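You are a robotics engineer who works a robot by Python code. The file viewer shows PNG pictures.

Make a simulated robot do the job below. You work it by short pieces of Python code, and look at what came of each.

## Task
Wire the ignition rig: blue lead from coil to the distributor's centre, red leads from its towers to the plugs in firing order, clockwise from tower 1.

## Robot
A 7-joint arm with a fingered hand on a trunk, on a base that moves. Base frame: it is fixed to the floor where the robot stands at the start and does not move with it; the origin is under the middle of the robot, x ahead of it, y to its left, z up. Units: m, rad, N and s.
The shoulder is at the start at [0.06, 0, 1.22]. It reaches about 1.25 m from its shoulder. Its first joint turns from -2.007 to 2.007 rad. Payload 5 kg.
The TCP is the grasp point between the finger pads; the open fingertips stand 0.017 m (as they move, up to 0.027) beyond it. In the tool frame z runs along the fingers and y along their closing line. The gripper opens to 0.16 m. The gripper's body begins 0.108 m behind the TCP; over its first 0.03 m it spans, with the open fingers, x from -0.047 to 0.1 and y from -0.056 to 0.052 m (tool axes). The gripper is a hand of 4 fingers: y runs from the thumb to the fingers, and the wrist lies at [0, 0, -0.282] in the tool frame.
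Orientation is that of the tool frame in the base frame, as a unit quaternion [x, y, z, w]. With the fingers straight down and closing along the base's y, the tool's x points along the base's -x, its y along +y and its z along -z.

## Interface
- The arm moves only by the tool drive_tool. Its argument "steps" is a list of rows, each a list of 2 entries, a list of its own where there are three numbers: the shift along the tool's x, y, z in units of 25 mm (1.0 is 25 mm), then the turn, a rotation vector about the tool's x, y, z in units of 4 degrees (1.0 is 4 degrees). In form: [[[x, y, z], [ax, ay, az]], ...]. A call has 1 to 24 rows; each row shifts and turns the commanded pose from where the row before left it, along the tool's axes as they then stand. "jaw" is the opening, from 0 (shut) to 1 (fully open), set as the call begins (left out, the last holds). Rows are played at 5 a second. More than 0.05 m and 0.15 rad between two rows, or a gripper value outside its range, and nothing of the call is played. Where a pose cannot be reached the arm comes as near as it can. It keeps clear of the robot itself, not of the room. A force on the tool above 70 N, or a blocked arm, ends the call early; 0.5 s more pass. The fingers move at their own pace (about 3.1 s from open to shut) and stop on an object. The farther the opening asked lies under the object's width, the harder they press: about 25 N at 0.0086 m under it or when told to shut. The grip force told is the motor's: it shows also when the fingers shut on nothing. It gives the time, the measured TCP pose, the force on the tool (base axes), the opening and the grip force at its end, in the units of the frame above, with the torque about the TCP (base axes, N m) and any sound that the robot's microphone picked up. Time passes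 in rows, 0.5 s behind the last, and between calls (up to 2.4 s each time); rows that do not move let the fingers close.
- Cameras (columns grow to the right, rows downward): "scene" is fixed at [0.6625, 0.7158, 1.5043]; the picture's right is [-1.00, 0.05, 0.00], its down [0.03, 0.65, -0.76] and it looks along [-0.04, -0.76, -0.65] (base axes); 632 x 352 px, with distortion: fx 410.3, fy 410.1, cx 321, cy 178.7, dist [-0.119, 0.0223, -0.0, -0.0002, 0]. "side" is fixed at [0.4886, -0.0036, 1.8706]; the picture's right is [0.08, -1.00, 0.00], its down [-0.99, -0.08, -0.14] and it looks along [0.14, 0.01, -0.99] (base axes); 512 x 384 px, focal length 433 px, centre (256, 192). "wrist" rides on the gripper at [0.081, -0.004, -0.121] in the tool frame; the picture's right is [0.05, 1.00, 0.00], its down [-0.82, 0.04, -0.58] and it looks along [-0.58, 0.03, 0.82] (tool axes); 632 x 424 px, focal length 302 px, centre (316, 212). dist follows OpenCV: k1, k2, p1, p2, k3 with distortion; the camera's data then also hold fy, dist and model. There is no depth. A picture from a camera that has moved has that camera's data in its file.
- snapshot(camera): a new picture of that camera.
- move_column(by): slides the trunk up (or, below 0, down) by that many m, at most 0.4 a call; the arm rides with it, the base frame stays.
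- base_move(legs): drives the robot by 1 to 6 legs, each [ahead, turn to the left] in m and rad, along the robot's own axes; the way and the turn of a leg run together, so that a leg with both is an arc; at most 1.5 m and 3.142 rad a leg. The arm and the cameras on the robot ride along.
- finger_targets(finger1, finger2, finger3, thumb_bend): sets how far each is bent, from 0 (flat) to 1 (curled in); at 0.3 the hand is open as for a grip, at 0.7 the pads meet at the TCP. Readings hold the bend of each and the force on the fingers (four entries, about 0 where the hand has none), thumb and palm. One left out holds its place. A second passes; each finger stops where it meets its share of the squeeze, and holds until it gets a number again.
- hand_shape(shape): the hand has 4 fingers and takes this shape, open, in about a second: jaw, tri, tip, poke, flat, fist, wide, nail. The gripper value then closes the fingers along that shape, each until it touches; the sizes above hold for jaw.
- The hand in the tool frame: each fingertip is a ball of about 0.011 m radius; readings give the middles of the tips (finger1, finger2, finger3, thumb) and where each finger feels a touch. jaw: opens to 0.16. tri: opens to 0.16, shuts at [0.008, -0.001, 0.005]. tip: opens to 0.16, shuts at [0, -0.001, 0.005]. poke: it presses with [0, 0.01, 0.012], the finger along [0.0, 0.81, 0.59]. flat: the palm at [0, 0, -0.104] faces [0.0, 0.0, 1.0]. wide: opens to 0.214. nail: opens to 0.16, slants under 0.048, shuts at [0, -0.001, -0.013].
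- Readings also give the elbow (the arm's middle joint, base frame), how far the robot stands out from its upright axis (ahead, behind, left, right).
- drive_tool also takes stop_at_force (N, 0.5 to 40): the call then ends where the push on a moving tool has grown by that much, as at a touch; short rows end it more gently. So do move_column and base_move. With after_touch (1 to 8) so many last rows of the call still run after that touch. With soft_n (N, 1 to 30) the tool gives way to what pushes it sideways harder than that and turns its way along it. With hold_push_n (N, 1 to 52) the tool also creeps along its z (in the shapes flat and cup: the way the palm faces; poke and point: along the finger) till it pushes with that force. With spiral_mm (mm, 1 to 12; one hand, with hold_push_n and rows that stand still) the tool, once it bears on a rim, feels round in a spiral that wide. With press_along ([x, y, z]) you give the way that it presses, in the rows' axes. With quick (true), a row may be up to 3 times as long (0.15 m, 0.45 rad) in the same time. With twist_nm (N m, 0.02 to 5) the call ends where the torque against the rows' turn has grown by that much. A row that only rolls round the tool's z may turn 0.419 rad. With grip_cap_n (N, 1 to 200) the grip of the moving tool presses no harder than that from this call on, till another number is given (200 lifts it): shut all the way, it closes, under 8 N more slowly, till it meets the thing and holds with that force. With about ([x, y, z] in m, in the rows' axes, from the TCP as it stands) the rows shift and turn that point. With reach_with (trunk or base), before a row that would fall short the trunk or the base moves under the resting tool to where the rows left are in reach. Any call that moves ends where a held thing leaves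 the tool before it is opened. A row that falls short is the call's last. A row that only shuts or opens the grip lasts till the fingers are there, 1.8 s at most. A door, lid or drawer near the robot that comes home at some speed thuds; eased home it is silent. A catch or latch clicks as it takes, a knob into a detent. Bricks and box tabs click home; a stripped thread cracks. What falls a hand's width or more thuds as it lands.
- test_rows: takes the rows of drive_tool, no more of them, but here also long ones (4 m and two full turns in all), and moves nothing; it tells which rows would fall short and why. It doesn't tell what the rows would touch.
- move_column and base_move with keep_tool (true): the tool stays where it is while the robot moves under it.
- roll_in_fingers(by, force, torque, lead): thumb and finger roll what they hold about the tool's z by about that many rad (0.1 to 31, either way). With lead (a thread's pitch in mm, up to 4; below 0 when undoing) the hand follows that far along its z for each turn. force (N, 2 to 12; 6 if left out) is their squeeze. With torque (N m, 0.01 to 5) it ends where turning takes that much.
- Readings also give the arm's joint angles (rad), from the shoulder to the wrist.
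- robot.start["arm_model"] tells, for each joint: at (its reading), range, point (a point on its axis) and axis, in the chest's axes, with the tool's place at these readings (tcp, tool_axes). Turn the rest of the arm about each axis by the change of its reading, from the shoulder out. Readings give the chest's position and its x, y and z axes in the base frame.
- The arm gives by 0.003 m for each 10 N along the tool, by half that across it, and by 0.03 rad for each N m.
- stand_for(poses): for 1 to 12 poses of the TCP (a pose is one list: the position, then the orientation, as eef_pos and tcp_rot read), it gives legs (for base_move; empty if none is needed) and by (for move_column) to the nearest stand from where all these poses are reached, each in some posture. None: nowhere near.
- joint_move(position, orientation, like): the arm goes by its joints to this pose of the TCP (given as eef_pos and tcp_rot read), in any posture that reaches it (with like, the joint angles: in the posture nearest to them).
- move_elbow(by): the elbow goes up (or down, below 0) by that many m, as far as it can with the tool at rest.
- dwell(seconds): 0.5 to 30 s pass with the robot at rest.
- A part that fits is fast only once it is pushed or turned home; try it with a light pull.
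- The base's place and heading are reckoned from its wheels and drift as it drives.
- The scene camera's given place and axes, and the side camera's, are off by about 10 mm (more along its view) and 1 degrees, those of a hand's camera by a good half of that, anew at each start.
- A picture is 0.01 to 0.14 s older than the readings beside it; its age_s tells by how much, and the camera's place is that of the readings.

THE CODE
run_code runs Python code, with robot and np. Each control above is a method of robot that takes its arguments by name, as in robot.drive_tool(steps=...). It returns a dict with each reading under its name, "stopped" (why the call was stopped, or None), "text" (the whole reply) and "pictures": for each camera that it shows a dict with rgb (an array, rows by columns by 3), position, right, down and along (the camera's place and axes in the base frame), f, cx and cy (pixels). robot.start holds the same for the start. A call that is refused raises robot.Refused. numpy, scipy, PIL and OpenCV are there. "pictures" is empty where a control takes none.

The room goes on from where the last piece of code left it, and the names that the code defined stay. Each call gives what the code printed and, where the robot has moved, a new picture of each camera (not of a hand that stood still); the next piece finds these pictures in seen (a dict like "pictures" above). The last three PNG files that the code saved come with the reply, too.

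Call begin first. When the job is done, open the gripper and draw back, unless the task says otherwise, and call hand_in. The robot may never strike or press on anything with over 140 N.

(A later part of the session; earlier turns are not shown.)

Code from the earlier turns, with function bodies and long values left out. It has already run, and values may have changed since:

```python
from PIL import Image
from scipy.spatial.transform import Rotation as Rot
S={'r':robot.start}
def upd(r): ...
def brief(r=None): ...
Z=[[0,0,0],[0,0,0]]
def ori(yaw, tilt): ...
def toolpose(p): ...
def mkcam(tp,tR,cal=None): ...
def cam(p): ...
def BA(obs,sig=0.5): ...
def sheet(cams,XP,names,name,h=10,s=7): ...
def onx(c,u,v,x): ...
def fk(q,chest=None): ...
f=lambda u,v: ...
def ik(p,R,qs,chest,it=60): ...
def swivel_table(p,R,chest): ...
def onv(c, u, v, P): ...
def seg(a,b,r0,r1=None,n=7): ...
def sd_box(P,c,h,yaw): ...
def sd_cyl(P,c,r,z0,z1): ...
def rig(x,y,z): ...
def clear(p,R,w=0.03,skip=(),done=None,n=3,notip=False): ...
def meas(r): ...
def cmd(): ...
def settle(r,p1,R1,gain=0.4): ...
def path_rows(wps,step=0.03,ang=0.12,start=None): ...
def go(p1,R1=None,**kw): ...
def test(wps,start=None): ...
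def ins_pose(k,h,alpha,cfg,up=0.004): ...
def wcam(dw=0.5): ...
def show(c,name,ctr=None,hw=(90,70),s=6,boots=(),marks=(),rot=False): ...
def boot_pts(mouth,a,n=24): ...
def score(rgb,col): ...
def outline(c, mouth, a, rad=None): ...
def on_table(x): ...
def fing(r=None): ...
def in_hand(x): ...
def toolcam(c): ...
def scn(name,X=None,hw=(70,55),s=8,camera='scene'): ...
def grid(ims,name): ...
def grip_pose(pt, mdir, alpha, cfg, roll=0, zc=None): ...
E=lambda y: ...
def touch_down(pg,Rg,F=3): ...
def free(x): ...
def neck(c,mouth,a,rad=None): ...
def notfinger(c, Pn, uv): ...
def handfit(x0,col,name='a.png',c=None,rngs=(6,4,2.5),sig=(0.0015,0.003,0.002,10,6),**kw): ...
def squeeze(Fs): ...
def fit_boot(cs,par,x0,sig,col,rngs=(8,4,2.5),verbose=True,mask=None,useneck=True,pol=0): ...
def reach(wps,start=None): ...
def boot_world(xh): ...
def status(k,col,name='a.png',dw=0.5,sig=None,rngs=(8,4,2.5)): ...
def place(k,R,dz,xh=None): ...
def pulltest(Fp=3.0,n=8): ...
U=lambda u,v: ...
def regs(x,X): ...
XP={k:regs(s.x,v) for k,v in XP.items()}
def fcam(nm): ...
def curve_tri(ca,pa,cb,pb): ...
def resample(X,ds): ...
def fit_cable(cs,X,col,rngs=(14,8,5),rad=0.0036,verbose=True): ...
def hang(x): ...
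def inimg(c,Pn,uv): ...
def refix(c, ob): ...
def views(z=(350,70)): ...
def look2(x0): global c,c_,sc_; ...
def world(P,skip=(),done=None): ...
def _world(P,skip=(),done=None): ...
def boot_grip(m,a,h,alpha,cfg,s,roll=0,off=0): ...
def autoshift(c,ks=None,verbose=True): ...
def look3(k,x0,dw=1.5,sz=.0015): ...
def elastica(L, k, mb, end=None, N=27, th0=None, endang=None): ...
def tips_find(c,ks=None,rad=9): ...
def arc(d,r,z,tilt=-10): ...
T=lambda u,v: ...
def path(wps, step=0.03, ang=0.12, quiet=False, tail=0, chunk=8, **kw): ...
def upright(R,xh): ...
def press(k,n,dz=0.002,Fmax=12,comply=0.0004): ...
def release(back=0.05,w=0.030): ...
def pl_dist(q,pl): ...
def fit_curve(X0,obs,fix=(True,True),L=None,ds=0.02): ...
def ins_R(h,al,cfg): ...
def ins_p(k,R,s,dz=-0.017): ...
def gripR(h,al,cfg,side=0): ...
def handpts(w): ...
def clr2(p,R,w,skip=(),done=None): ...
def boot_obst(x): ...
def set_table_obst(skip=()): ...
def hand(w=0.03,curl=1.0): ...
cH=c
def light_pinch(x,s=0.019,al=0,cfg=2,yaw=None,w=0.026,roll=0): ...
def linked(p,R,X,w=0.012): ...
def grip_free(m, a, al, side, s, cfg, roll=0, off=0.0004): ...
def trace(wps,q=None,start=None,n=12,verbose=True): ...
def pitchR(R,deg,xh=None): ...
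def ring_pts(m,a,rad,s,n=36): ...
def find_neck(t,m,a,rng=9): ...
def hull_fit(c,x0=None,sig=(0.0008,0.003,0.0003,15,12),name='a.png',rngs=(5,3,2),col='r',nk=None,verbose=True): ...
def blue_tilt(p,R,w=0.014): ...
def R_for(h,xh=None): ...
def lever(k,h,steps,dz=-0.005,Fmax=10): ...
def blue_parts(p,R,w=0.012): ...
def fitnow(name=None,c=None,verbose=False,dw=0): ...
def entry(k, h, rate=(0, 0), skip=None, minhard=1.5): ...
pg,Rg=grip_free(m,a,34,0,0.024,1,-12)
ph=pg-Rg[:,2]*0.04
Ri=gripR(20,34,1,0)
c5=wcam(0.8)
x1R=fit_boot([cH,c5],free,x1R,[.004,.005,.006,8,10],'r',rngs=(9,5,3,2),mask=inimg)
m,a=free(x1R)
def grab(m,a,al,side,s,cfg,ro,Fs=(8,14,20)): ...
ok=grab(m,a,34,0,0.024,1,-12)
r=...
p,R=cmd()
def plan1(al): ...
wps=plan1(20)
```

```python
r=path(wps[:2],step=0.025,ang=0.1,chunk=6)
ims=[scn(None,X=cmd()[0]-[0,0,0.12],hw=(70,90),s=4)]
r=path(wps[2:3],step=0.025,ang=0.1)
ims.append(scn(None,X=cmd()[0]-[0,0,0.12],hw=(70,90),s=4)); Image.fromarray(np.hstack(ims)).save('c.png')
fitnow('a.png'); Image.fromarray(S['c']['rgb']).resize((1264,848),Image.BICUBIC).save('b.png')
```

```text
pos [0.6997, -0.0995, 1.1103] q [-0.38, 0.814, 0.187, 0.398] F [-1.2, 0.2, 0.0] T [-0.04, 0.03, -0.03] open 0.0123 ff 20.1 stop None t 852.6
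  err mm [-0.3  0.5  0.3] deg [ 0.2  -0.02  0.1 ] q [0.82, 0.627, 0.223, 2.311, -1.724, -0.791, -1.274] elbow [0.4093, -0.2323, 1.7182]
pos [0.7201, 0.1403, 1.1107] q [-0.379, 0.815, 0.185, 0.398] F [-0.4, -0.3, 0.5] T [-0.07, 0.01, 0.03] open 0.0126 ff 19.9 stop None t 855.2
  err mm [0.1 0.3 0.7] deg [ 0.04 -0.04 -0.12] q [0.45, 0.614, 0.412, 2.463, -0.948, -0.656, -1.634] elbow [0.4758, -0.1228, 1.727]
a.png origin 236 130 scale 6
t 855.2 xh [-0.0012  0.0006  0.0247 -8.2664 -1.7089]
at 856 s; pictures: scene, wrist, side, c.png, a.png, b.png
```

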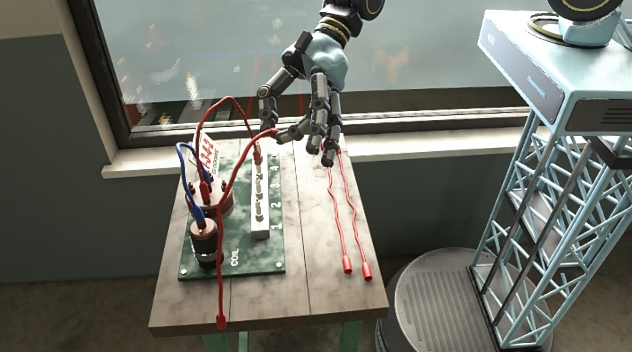

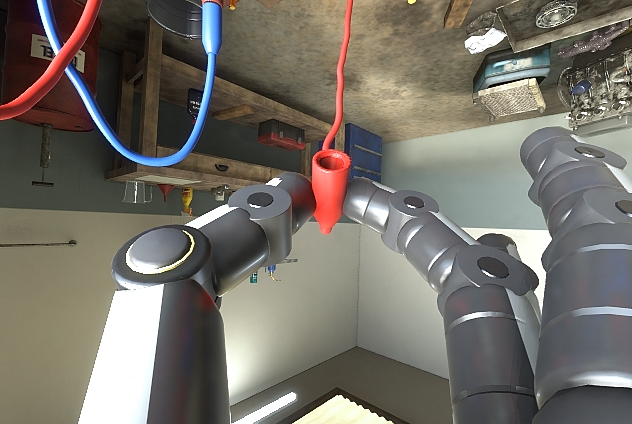

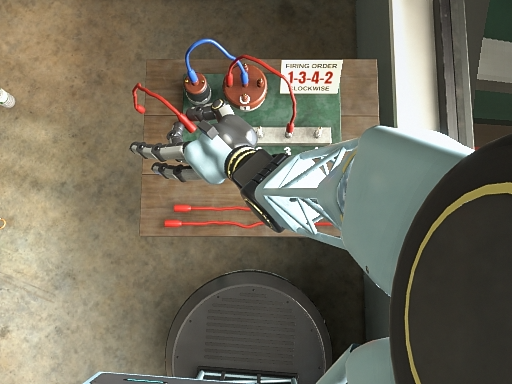

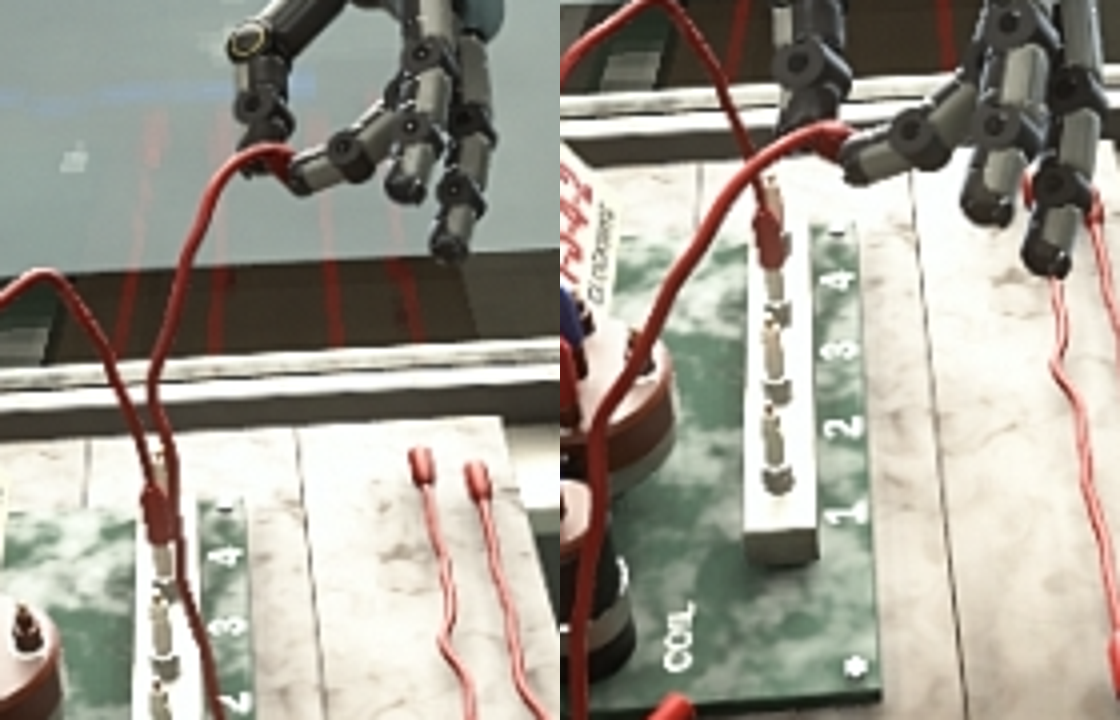

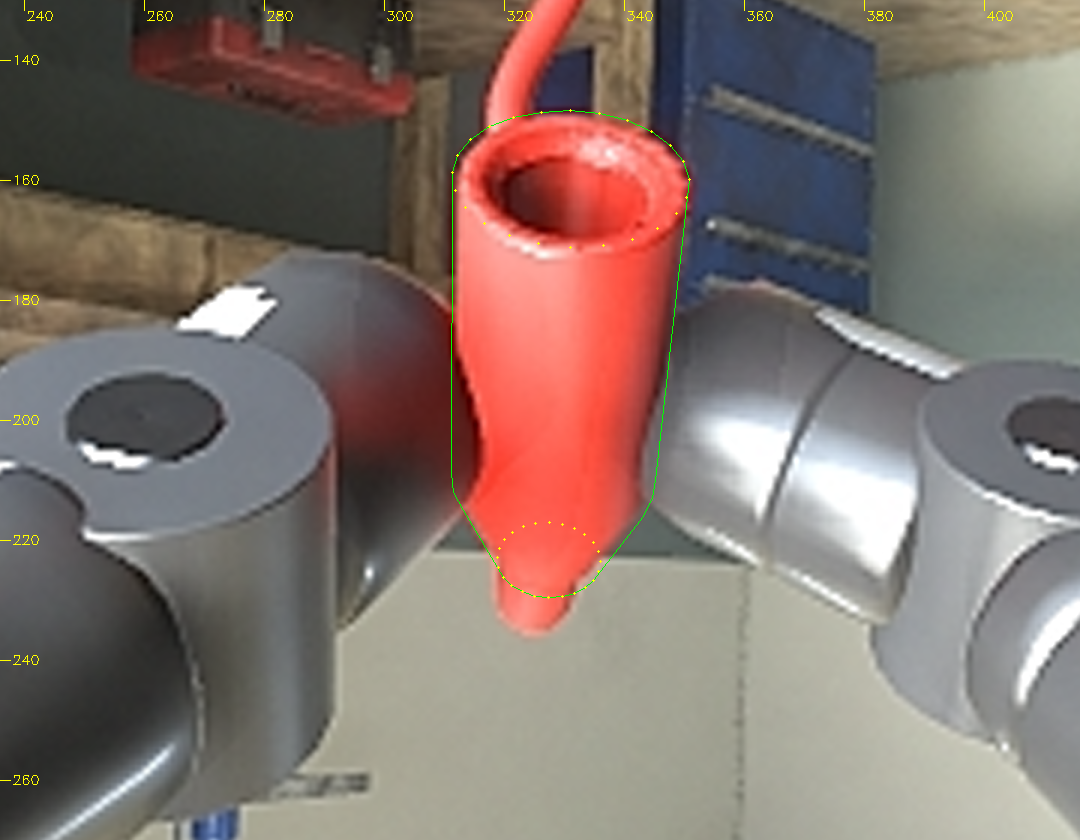

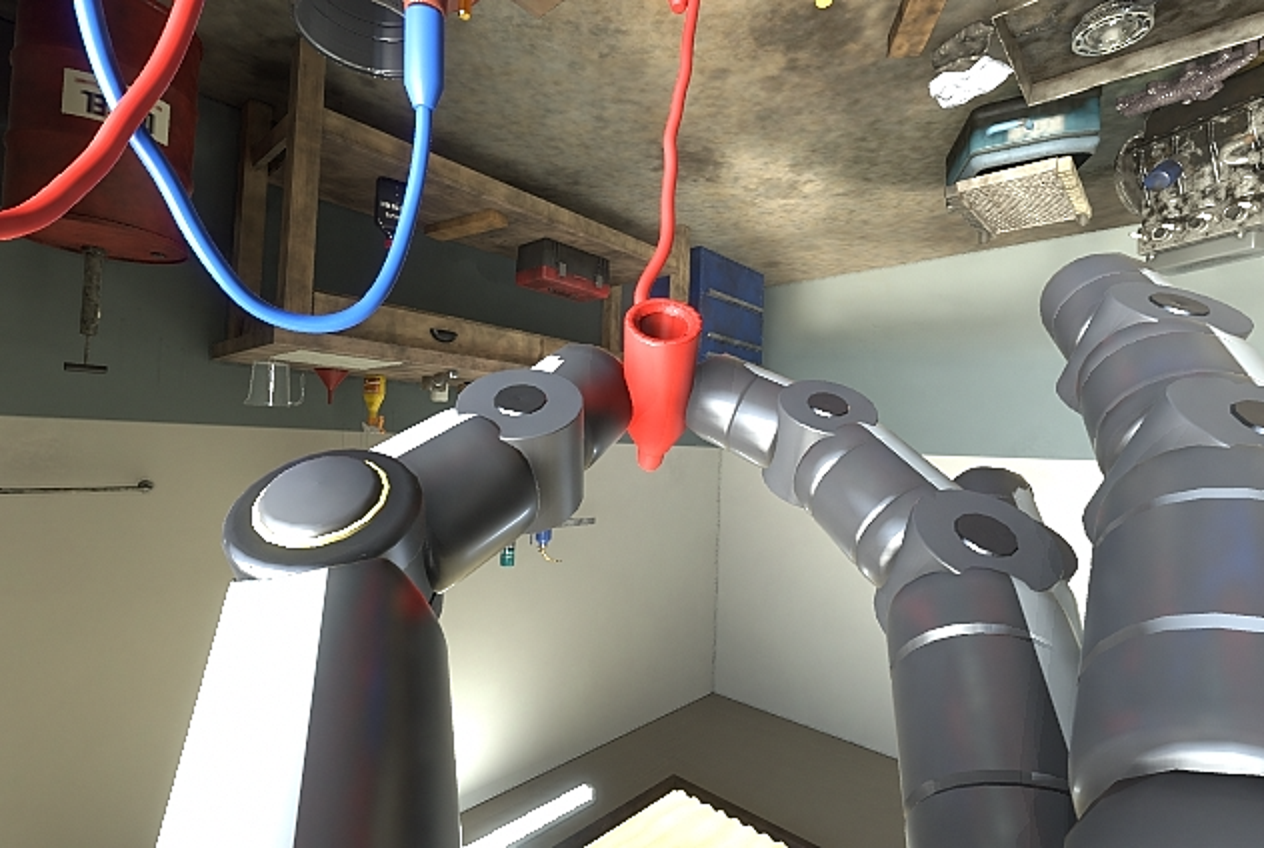

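```python
wps=[(np.array([0.70,0.085,1.105]),ori(82,58)),(np.array([0.70,0.08,1.03]),ori(75,65)),(np.array([0.73,0.065,0.985]),ori(35,70)),(np.array([0.755,0.068,0.95]),ori(12,70))]
for w_ in wps: print(clr2(w_[0],w_[1],0.012))
q,e=trace(wps)
if e<0.003:
    r=path(wps,step=0.025,ang=0.12)
    S['xh']=np.array([0,0.0005,0.0235,-20,0.]); c=wcam(0)
    xh=handfit(S['xh'],'r','a.png',c=c,sig=(0.001,0.003,0.001,25,10),rngs=(12,8,4,2.5))
    Image.fromarray(c['rgb']).resize((1264,848),Image.BICUBIC).save('b.png'); scn('c.png',X=[0.76,0.14,0.92],hw=(90,90),s=5)
```

```text
((99, '', ''), (85.4, 'thumb', 'r2'))
((99, '', ''), (80.5, 'thumb', 'r2'))
((76.1, 'ttip', 'P1'), (70.8, 'thumb', 'r2'))
((38.0, 'ftip', 'P1'), (76.0, 'thumb', 'r2'))
   [0.7  0.08 1.1 ] q [ 0.6   0.74  0.34  2.19 -2.02 -0.87 -1.2 ] elbow [ 0.49 -0.19  1.68] err 0.0
   [0.7  0.08 1.03] q [ 0.7   0.97  0.38  2.19 -1.85 -0.84 -1.46] elbow [ 0.52 -0.27  1.59] err 0.1
   [0.73 0.06 0.98] q [ 0.79  1.21  0.47  2.4  -0.85 -1.07 -2.22] elbow [ 0.53 -0.33  1.48] err 0.1
   [0.76 0.07 0.95] q [ 0.68  1.41  0.57  2.4  -0.4  -1.45 -2.39] elbow [ 0.58 -0.3   1.38] err 0.1
pos [0.7553, 0.0667, 0.9514] q [-0.084, 0.816, 0.061, 0.568] F [1.2, 0.1, -0.2] T [-0.02, 0.04, 0.0] open 0.0126 ff 19.9 stop None t 863.6
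  err mm [ 0.3 -1.3  1.4] deg [ 0.17  0.34 -0.08] q [0.7, 1.421, 0.586, 2.402, -0.394, -1.436, -2.409] elbow [0.5769, -0.3019, 1.3745]
fit [ -0.0008   0.0007   0.0247 -24.846   -2.2788] n [19] [8] med px 0.38
a.png origin 236 130 scale 6
at 865 s; pictures: scene, wrist, side, a.png, b.png, c.png
```

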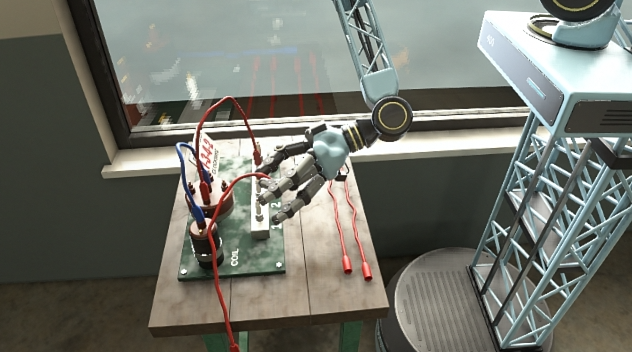

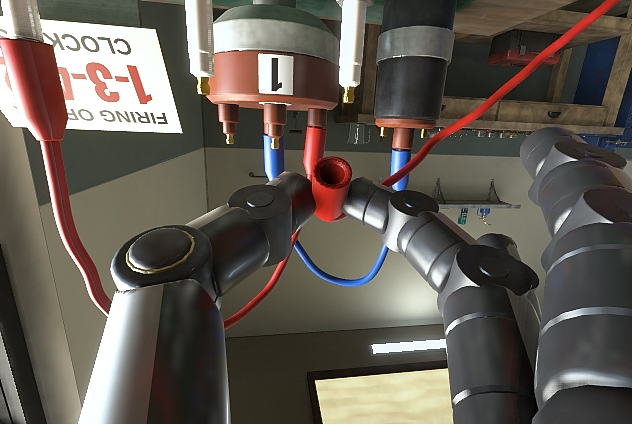

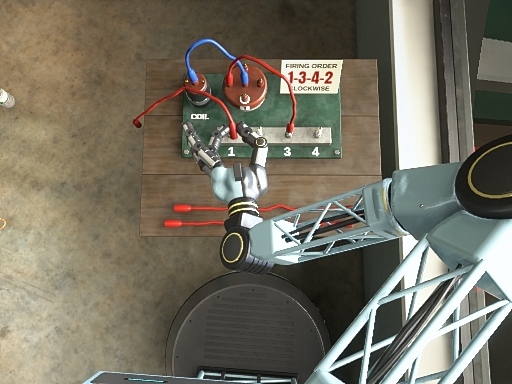

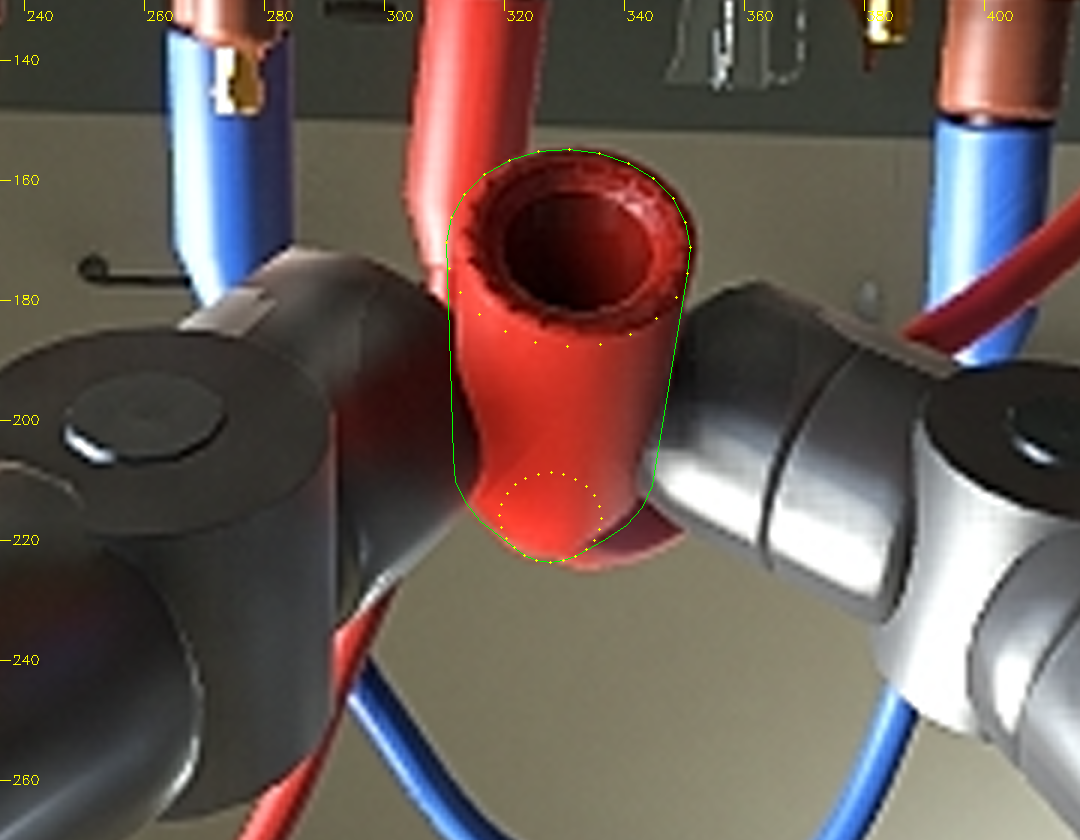

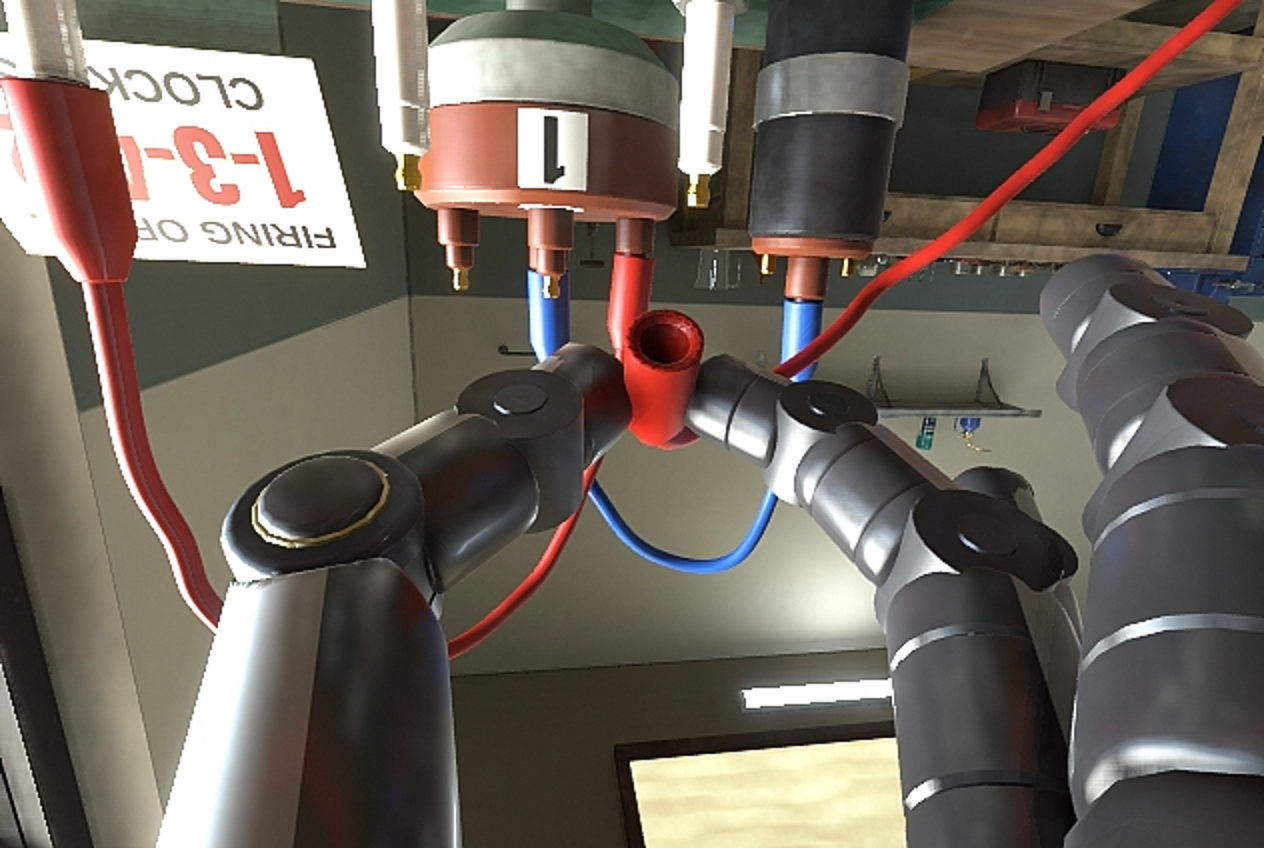

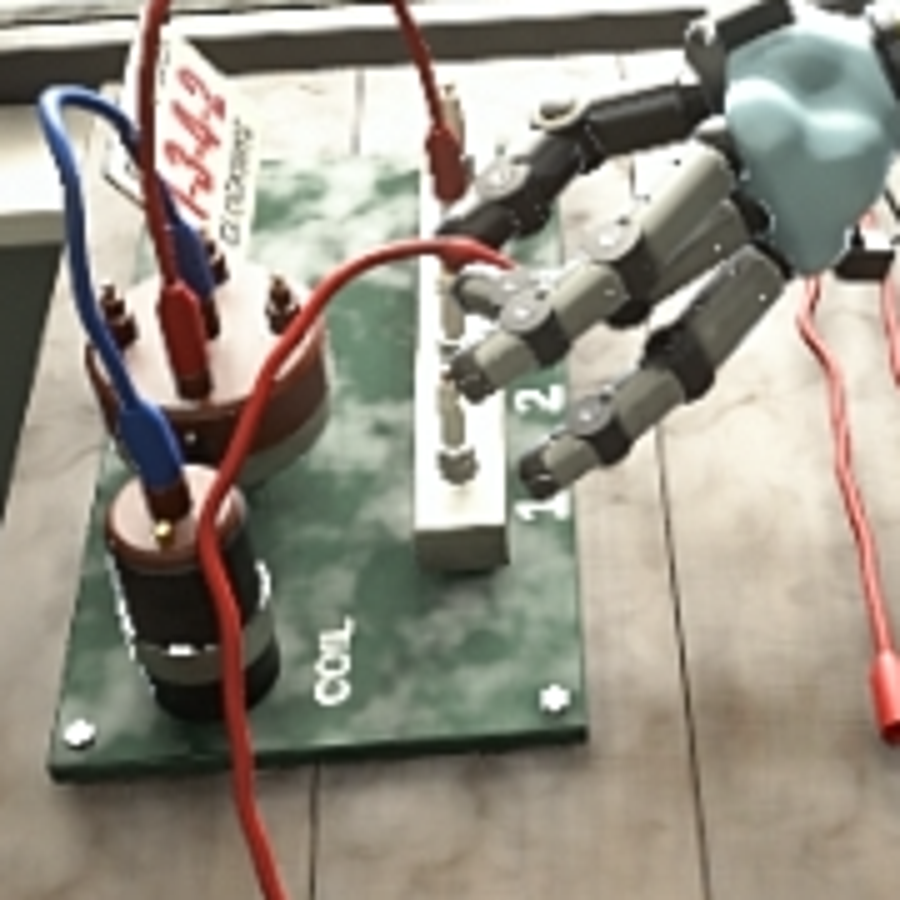

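```python
import inspect
x=fitnow('a.png')
print(boot_world(S['xh']))
c=fcam('scene'); Image.fromarray(c['rgb']).resize((1264,704),Image.BICUBIC).save('b.png')
c=fcam('side'); Image.fromarray(c['rgb']).resize((1024,768),Image.BICUBIC).save('c.png')
```

```text
a.png origin 236 130 scale 6
t 863.6 xh [ -0.0009   0.0005   0.0254 -31.9371  -1.7806]
(array([0.7396, 0.064 , 0.934 ]), array([-0.7648, -0.1929, -0.6147]))
at 869 s; pictures: a.png, b.png, c.png
```

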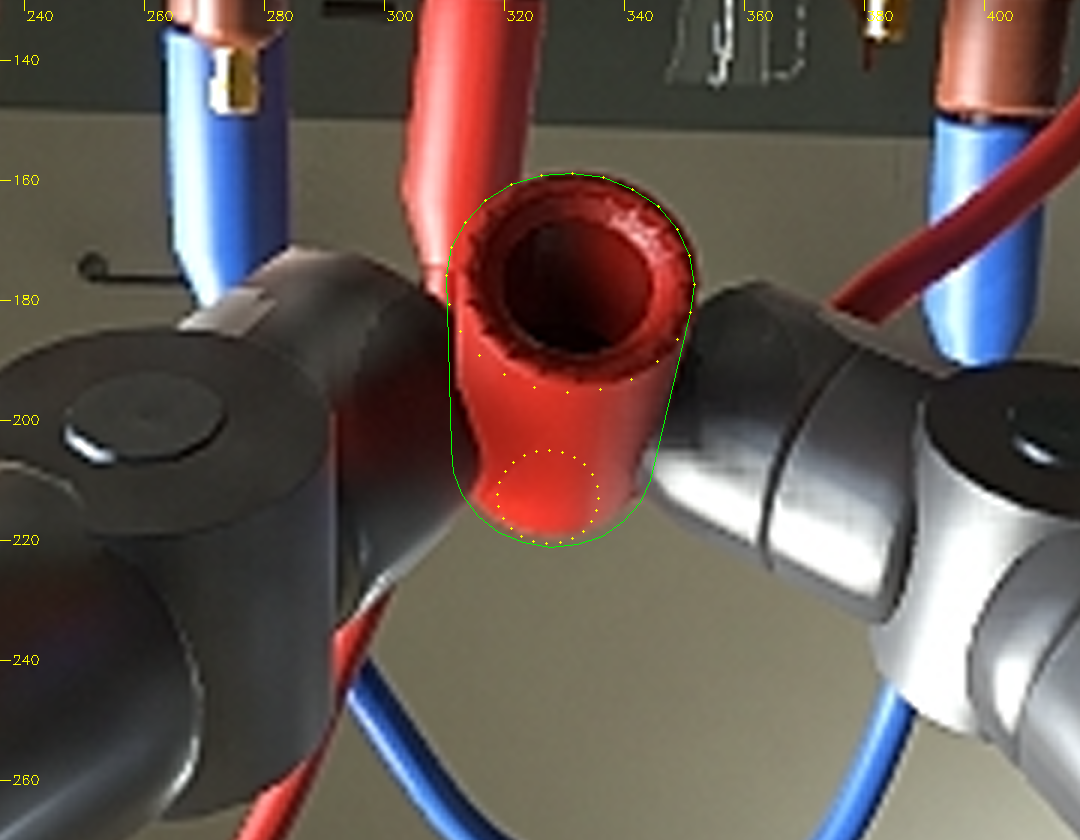

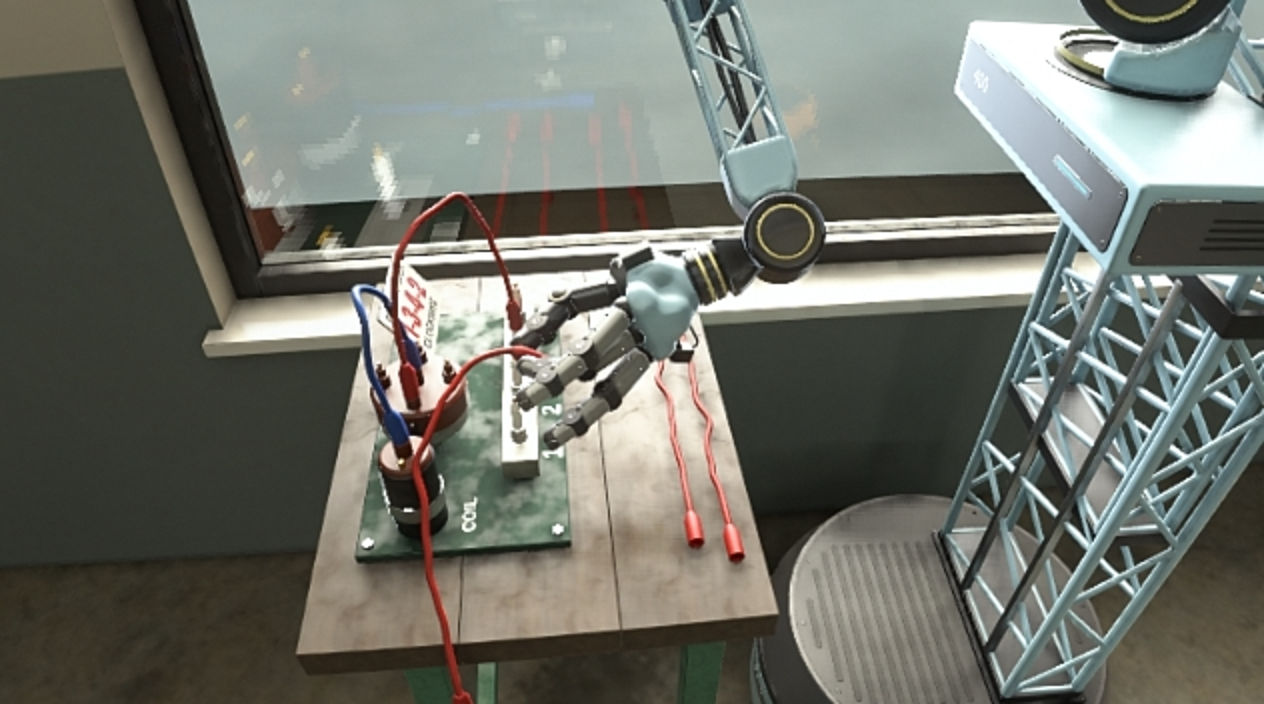

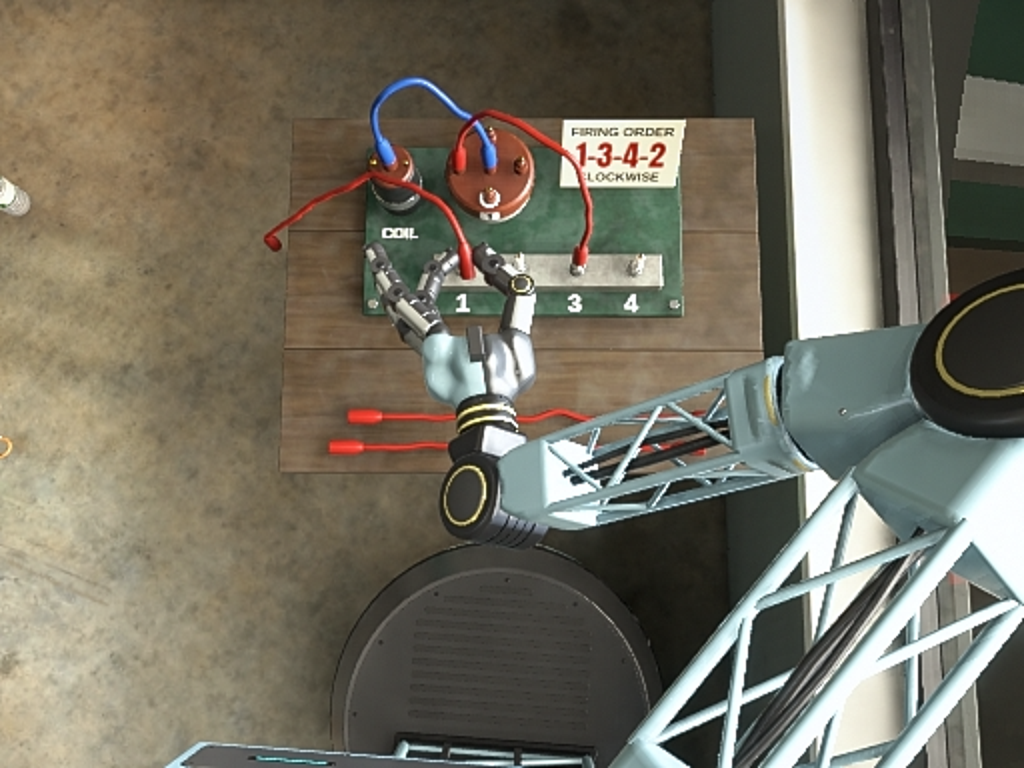

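```python
h=12; R=ori(h,75); hd=np.array([np.cos(np.radians(h)),np.sin(np.radians(h)),0])
x=fitnow(); m,a=in_hand(x); print('axis',R@a)
p0=XP['P1']+hd*0.011+[0,0,0.0005]-R@m
print(clr2(p0+[0,0,0.02],R,0.012,('P1',)),clr2(p0,R,0.012,('P1',)))
r=go(p0+[0,0,0.018],R,step=0.012,stop_at_force=3,quiet=True)
x=fitnow(); m,a=in_hand(x); p0=XP['P1']+hd*0.011+[0,0,0.0005]-R@m
r=go(p0,R,step=0.004,stop_at_force=3,tail=1)
x=fitnow('a.png'); print(((boot_world(x)[0]-XP['P1'])*1000).round(1),boot_world(x)[1])
show(S['c'],'a.png',ctr=(326,170),boots=[boot_world(x)],marks=[XP['P1']])
```

```text
t 863.6 xh [ -0.0011   0.0004   0.0256 -36.8405  -1.1047]
axis [-0.765  -0.1823 -0.6177]
((23.6, 'ttip', 'T1'), (55.0, 'ttip', 'r2')) ((12.1, 'ttip', 'cap'), (62.5, 'ttip', 'r2'))
t 874.6 xh [ -0.0009  -0.0005   0.025  -39.3868   1.9119]
pos [0.8019, 0.0868, 0.916] q [-0.084, 0.789, 0.064, 0.605] F [-0.2, 0.9, -0.8] T [-0.02, -0.02, 0.11] open 0.0126 ff 20.3 stop None t 876.9
  err mm [-0.7  1.5 -0.1] deg [-0.05  0.03  0.13] q [0.646, 1.501, 0.588, 2.253, -0.459, -1.447, -2.388] elbow [0.5942, -0.2866, 1.3254]
a.png origin 236 130 scale 6
t 876.9 xh [ -0.0007  -0.0005   0.0241 -40.4258   1.5184]
[11.1  2.8  1.2] [-0.8106 -0.1461 -0.567 ]
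a.png origin 236 100 scale 6
at 877 s; pictures: scene, wrist, side, a.png
```

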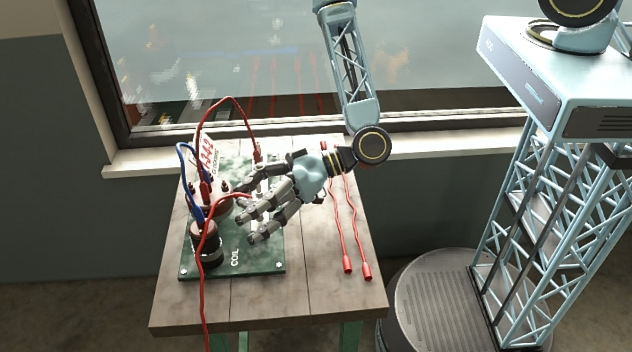

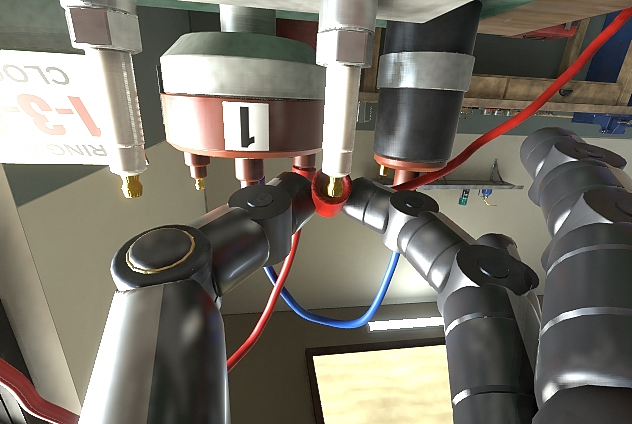

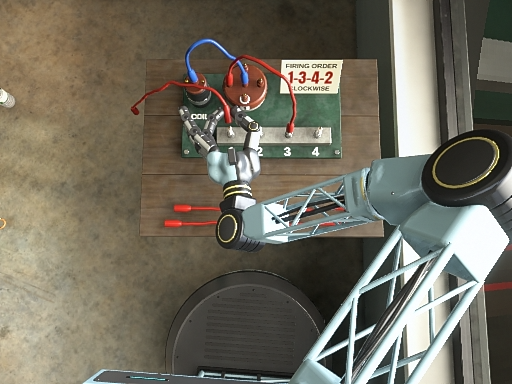

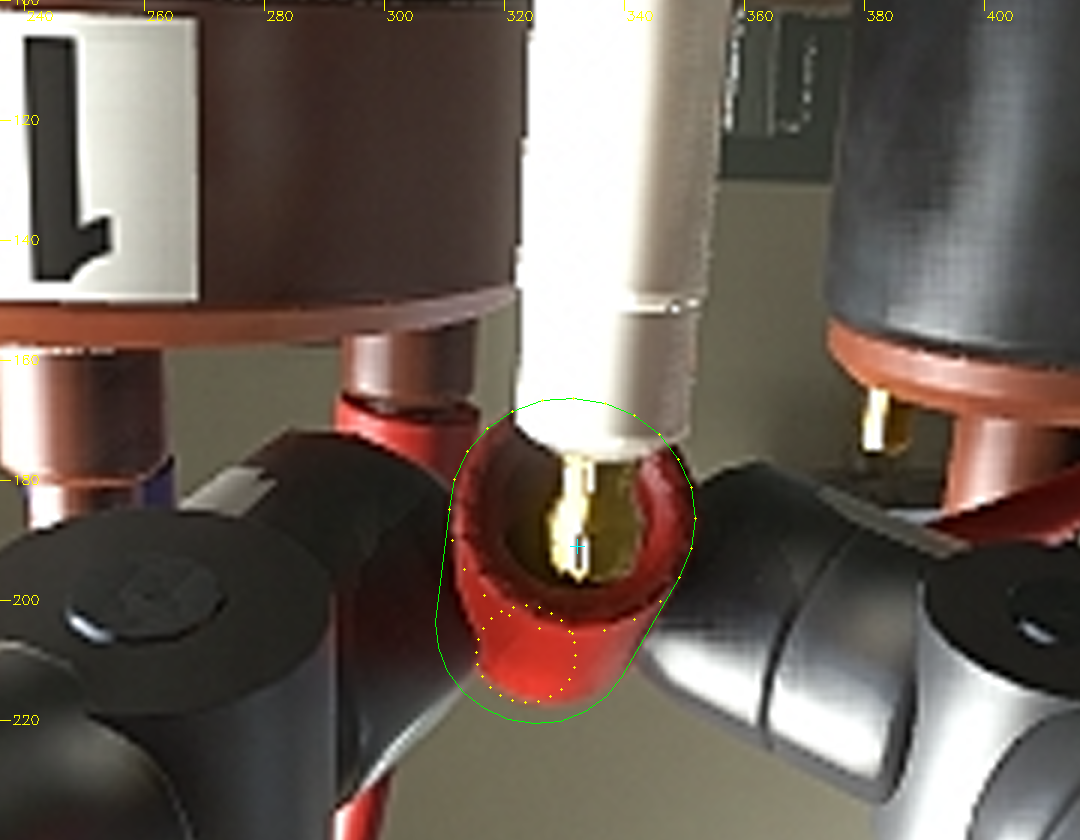

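```python
xb=S['xh'].copy()
for al,dz in [(-40,0.0),(-30,-0.001),(-20,-0.002),(-10,-0.003)]:
    xt=xb.copy(); xt[3]=al; xt[4]=0
    p=place('P1',R,dz,xt)
    r=go(p,R,step=0.002,stop_at_force=5,tail=2,quiet=True)
    x=fitnow(); print(al,'F',r.get('mean force') or r['contact_force'],r['stopped'],'open',r['opening'],'mouth-post',((boot_world(x)[0]-XP['P1'])*1000).round(1))
    if r['stopped']: break
show(S['c'],'a.png',ctr=(326,170),boots=[boot_world(x)],marks=[XP['P1']])
```

```text
t 881.3 xh [ -0.0007  -0.0006   0.0238 -42.1802   1.7147]
-40 F [1.43, 0.64, 0.39] None open 0.0126 mouth-post [-0.2  0.5  0.4]
t 882.9 xh [ -0.0006  -0.0002   0.024  -38.44     0.5878]
-30 F [2.11, 0.98, -0.16] None open 0.0126 mouth-post [-1.8 -0.3  1.6]
t 884.3 xh [ -0.0001  -0.0002   0.0246 -34.6869  -0.8428]
-20 F [2.6, 0.54, 0.29] None open 0.0126 mouth-post [-3.8 -0.8  1.4]
t 886.2 xh [ -0.0001   0.0007   0.0243 -26.4431  -3.9423]
-10 F [4.25, 1.46, 1.4] None open 0.0126 mouth-post [-5.1 -1.5  0.5]
a.png origin 236 100 scale 6
at 886 s; pictures: scene, wrist, side, a.png
```

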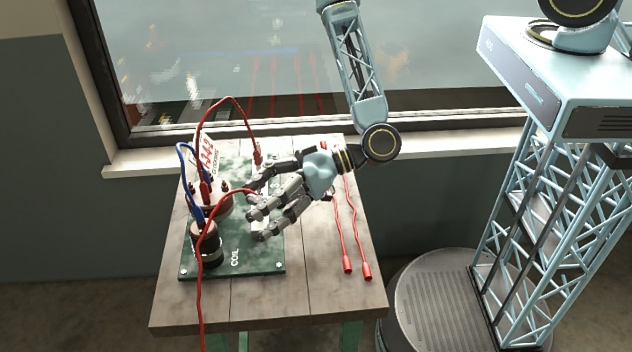

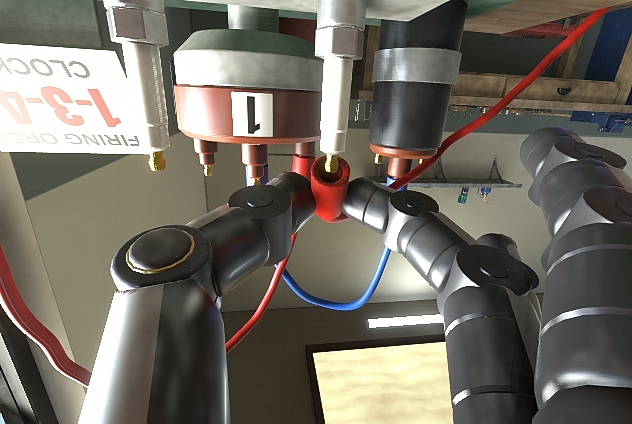

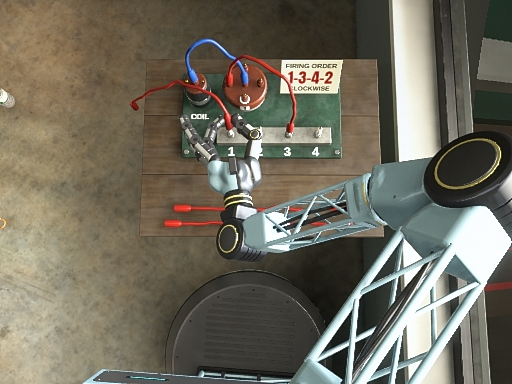

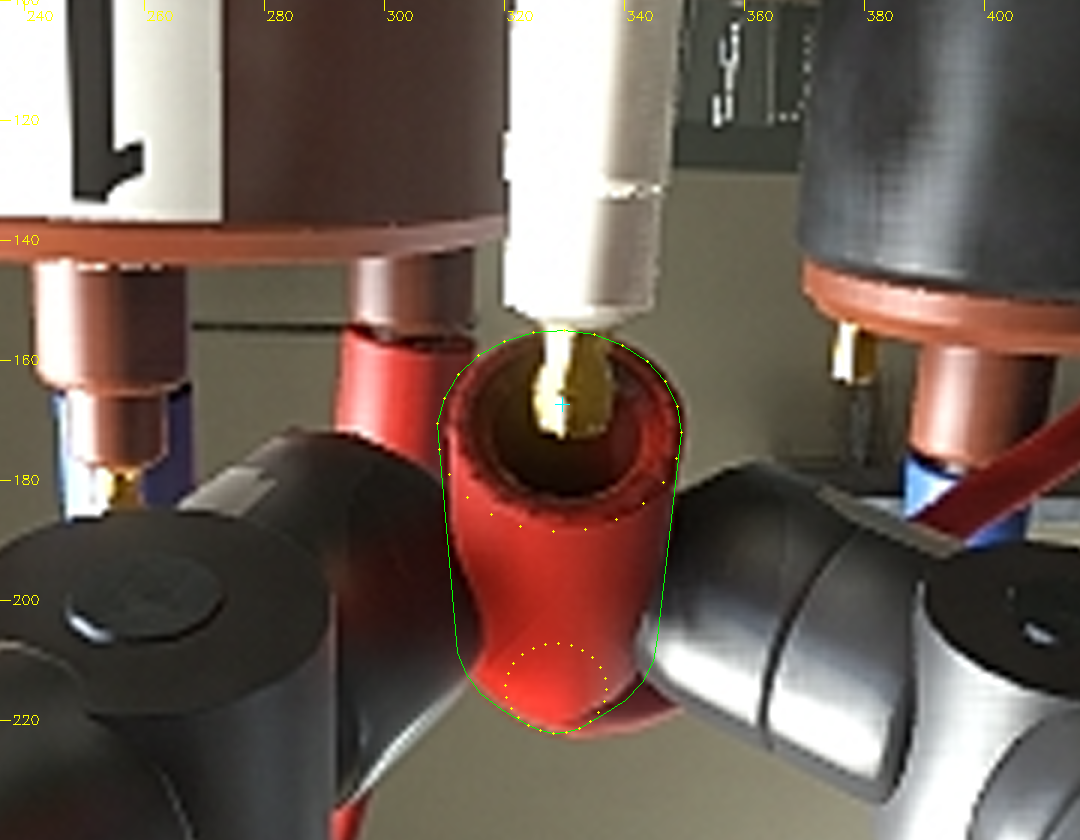

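```python
for al,dz in [(-5,-0.005),(5,-0.005),(15,-0.005)]:
    xt=xb.copy(); xt[3]=al; xt[4]=0
    p=place('P1',R,dz,xt)
    r=go(p,R,step=0.002,stop_at_force=6,tail=2,quiet=True)
    x=fitnow(); print(al,'F',r.get('mean force') or r['contact_force'],r['stopped'],'open',r['opening'],'mouth-post',((boot_world(x)[0]-XP['P1'])*1000).round(1))
    if r['stopped']: break
show(S['c'],'a.png',ctr=(326,170),boots=[boot_world(x)],marks=[XP['P1']])
```

```text
t 889.8 xh [ -0.0003   0.0007   0.0236 -19.7878  -4.0074]
-5 F [2.85, 0.77, 1.81] None open 0.0126 mouth-post [-4.6 -1.4 -1.7]
t 891.4 xh [ -0.0002   0.0001   0.0231 -11.0551  -2.9384]
5 F [4.42, 0.78, -0.2] None open 0.0125 mouth-post [-5.2 -1.7 -2. ]
t 893.2 xh [-0.0002 -0.0003  0.0226 -0.8587 -2.3455]
15 F [3.59, 1.23, 0.02] None open 0.0125 mouth-post [-5.3 -1.8 -2.4]
a.png origin 236 100 scale 6
at 893 s; pictures: scene, wrist, side, a.png
```

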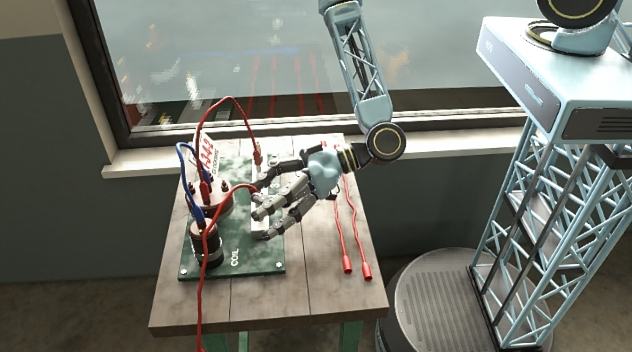

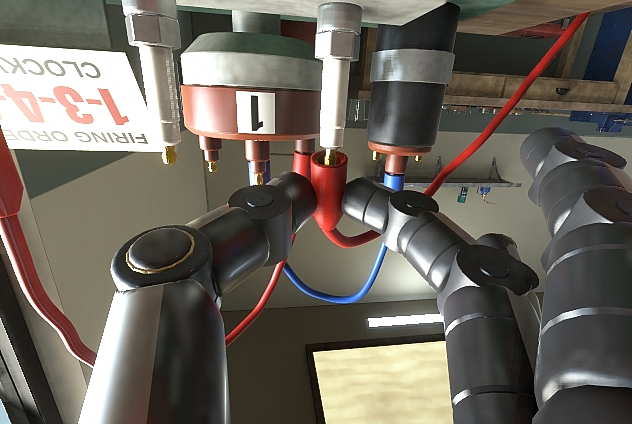

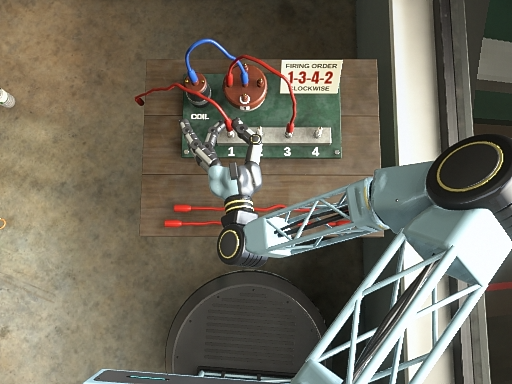

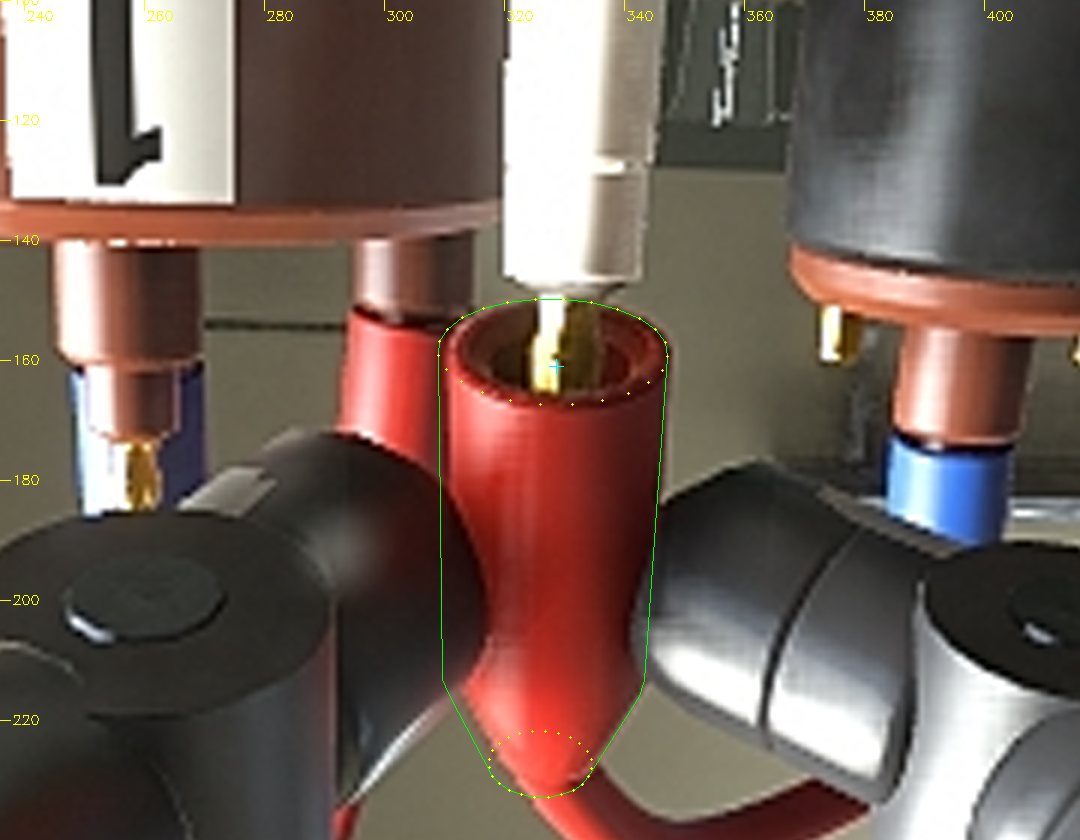

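```python
c=lever('P1',12,[(25,0),(35,0),(45,0),(53,0)],dz=-0.0065,Fmax=8)
print(((boot_world(S['xh'])[0]-XP['P1'])*1000).round(1),boot_world(S['xh'])[1],S['r']['joint angles'],S['r']['elbow'])
show(c,'a.png',ctr=(326,190),boots=[boot_world(S['xh'])],marks=[XP['P1']])
```

```text
hand 25 0 boot [ 0.0003  0.0003  0.0214  8.4767 -4.9745] F [2.71 0.67 1.15] open 0.0126
hand 35 0 boot [ 0.0029  0.0002  0.0211 25.6666 -2.1089] F [4.59 3.32 1.43] open 0.0124
hand 45 0 boot [ 0.0029 -0.0005  0.0211 25.8081 -5.4961] F [-1.72  2.85  1.88] open 0.007
hand 53 0 boot [ 0.0029 -0.0005  0.0211 25.8767 -7.6021] F [-0.8   1.83  6.24] open 0.0069
[-9.  -4.7 -5.4] [-0.4145 -0.2234 -0.8822] [0.562, 1.126, 0.691, 2.318, 0.34, -0.827, -2.499] [0.5862, -0.2243, 1.5217]
a.png origin 236 120 scale 6
at 906 s; pictures: scene, wrist, side, a.png
```

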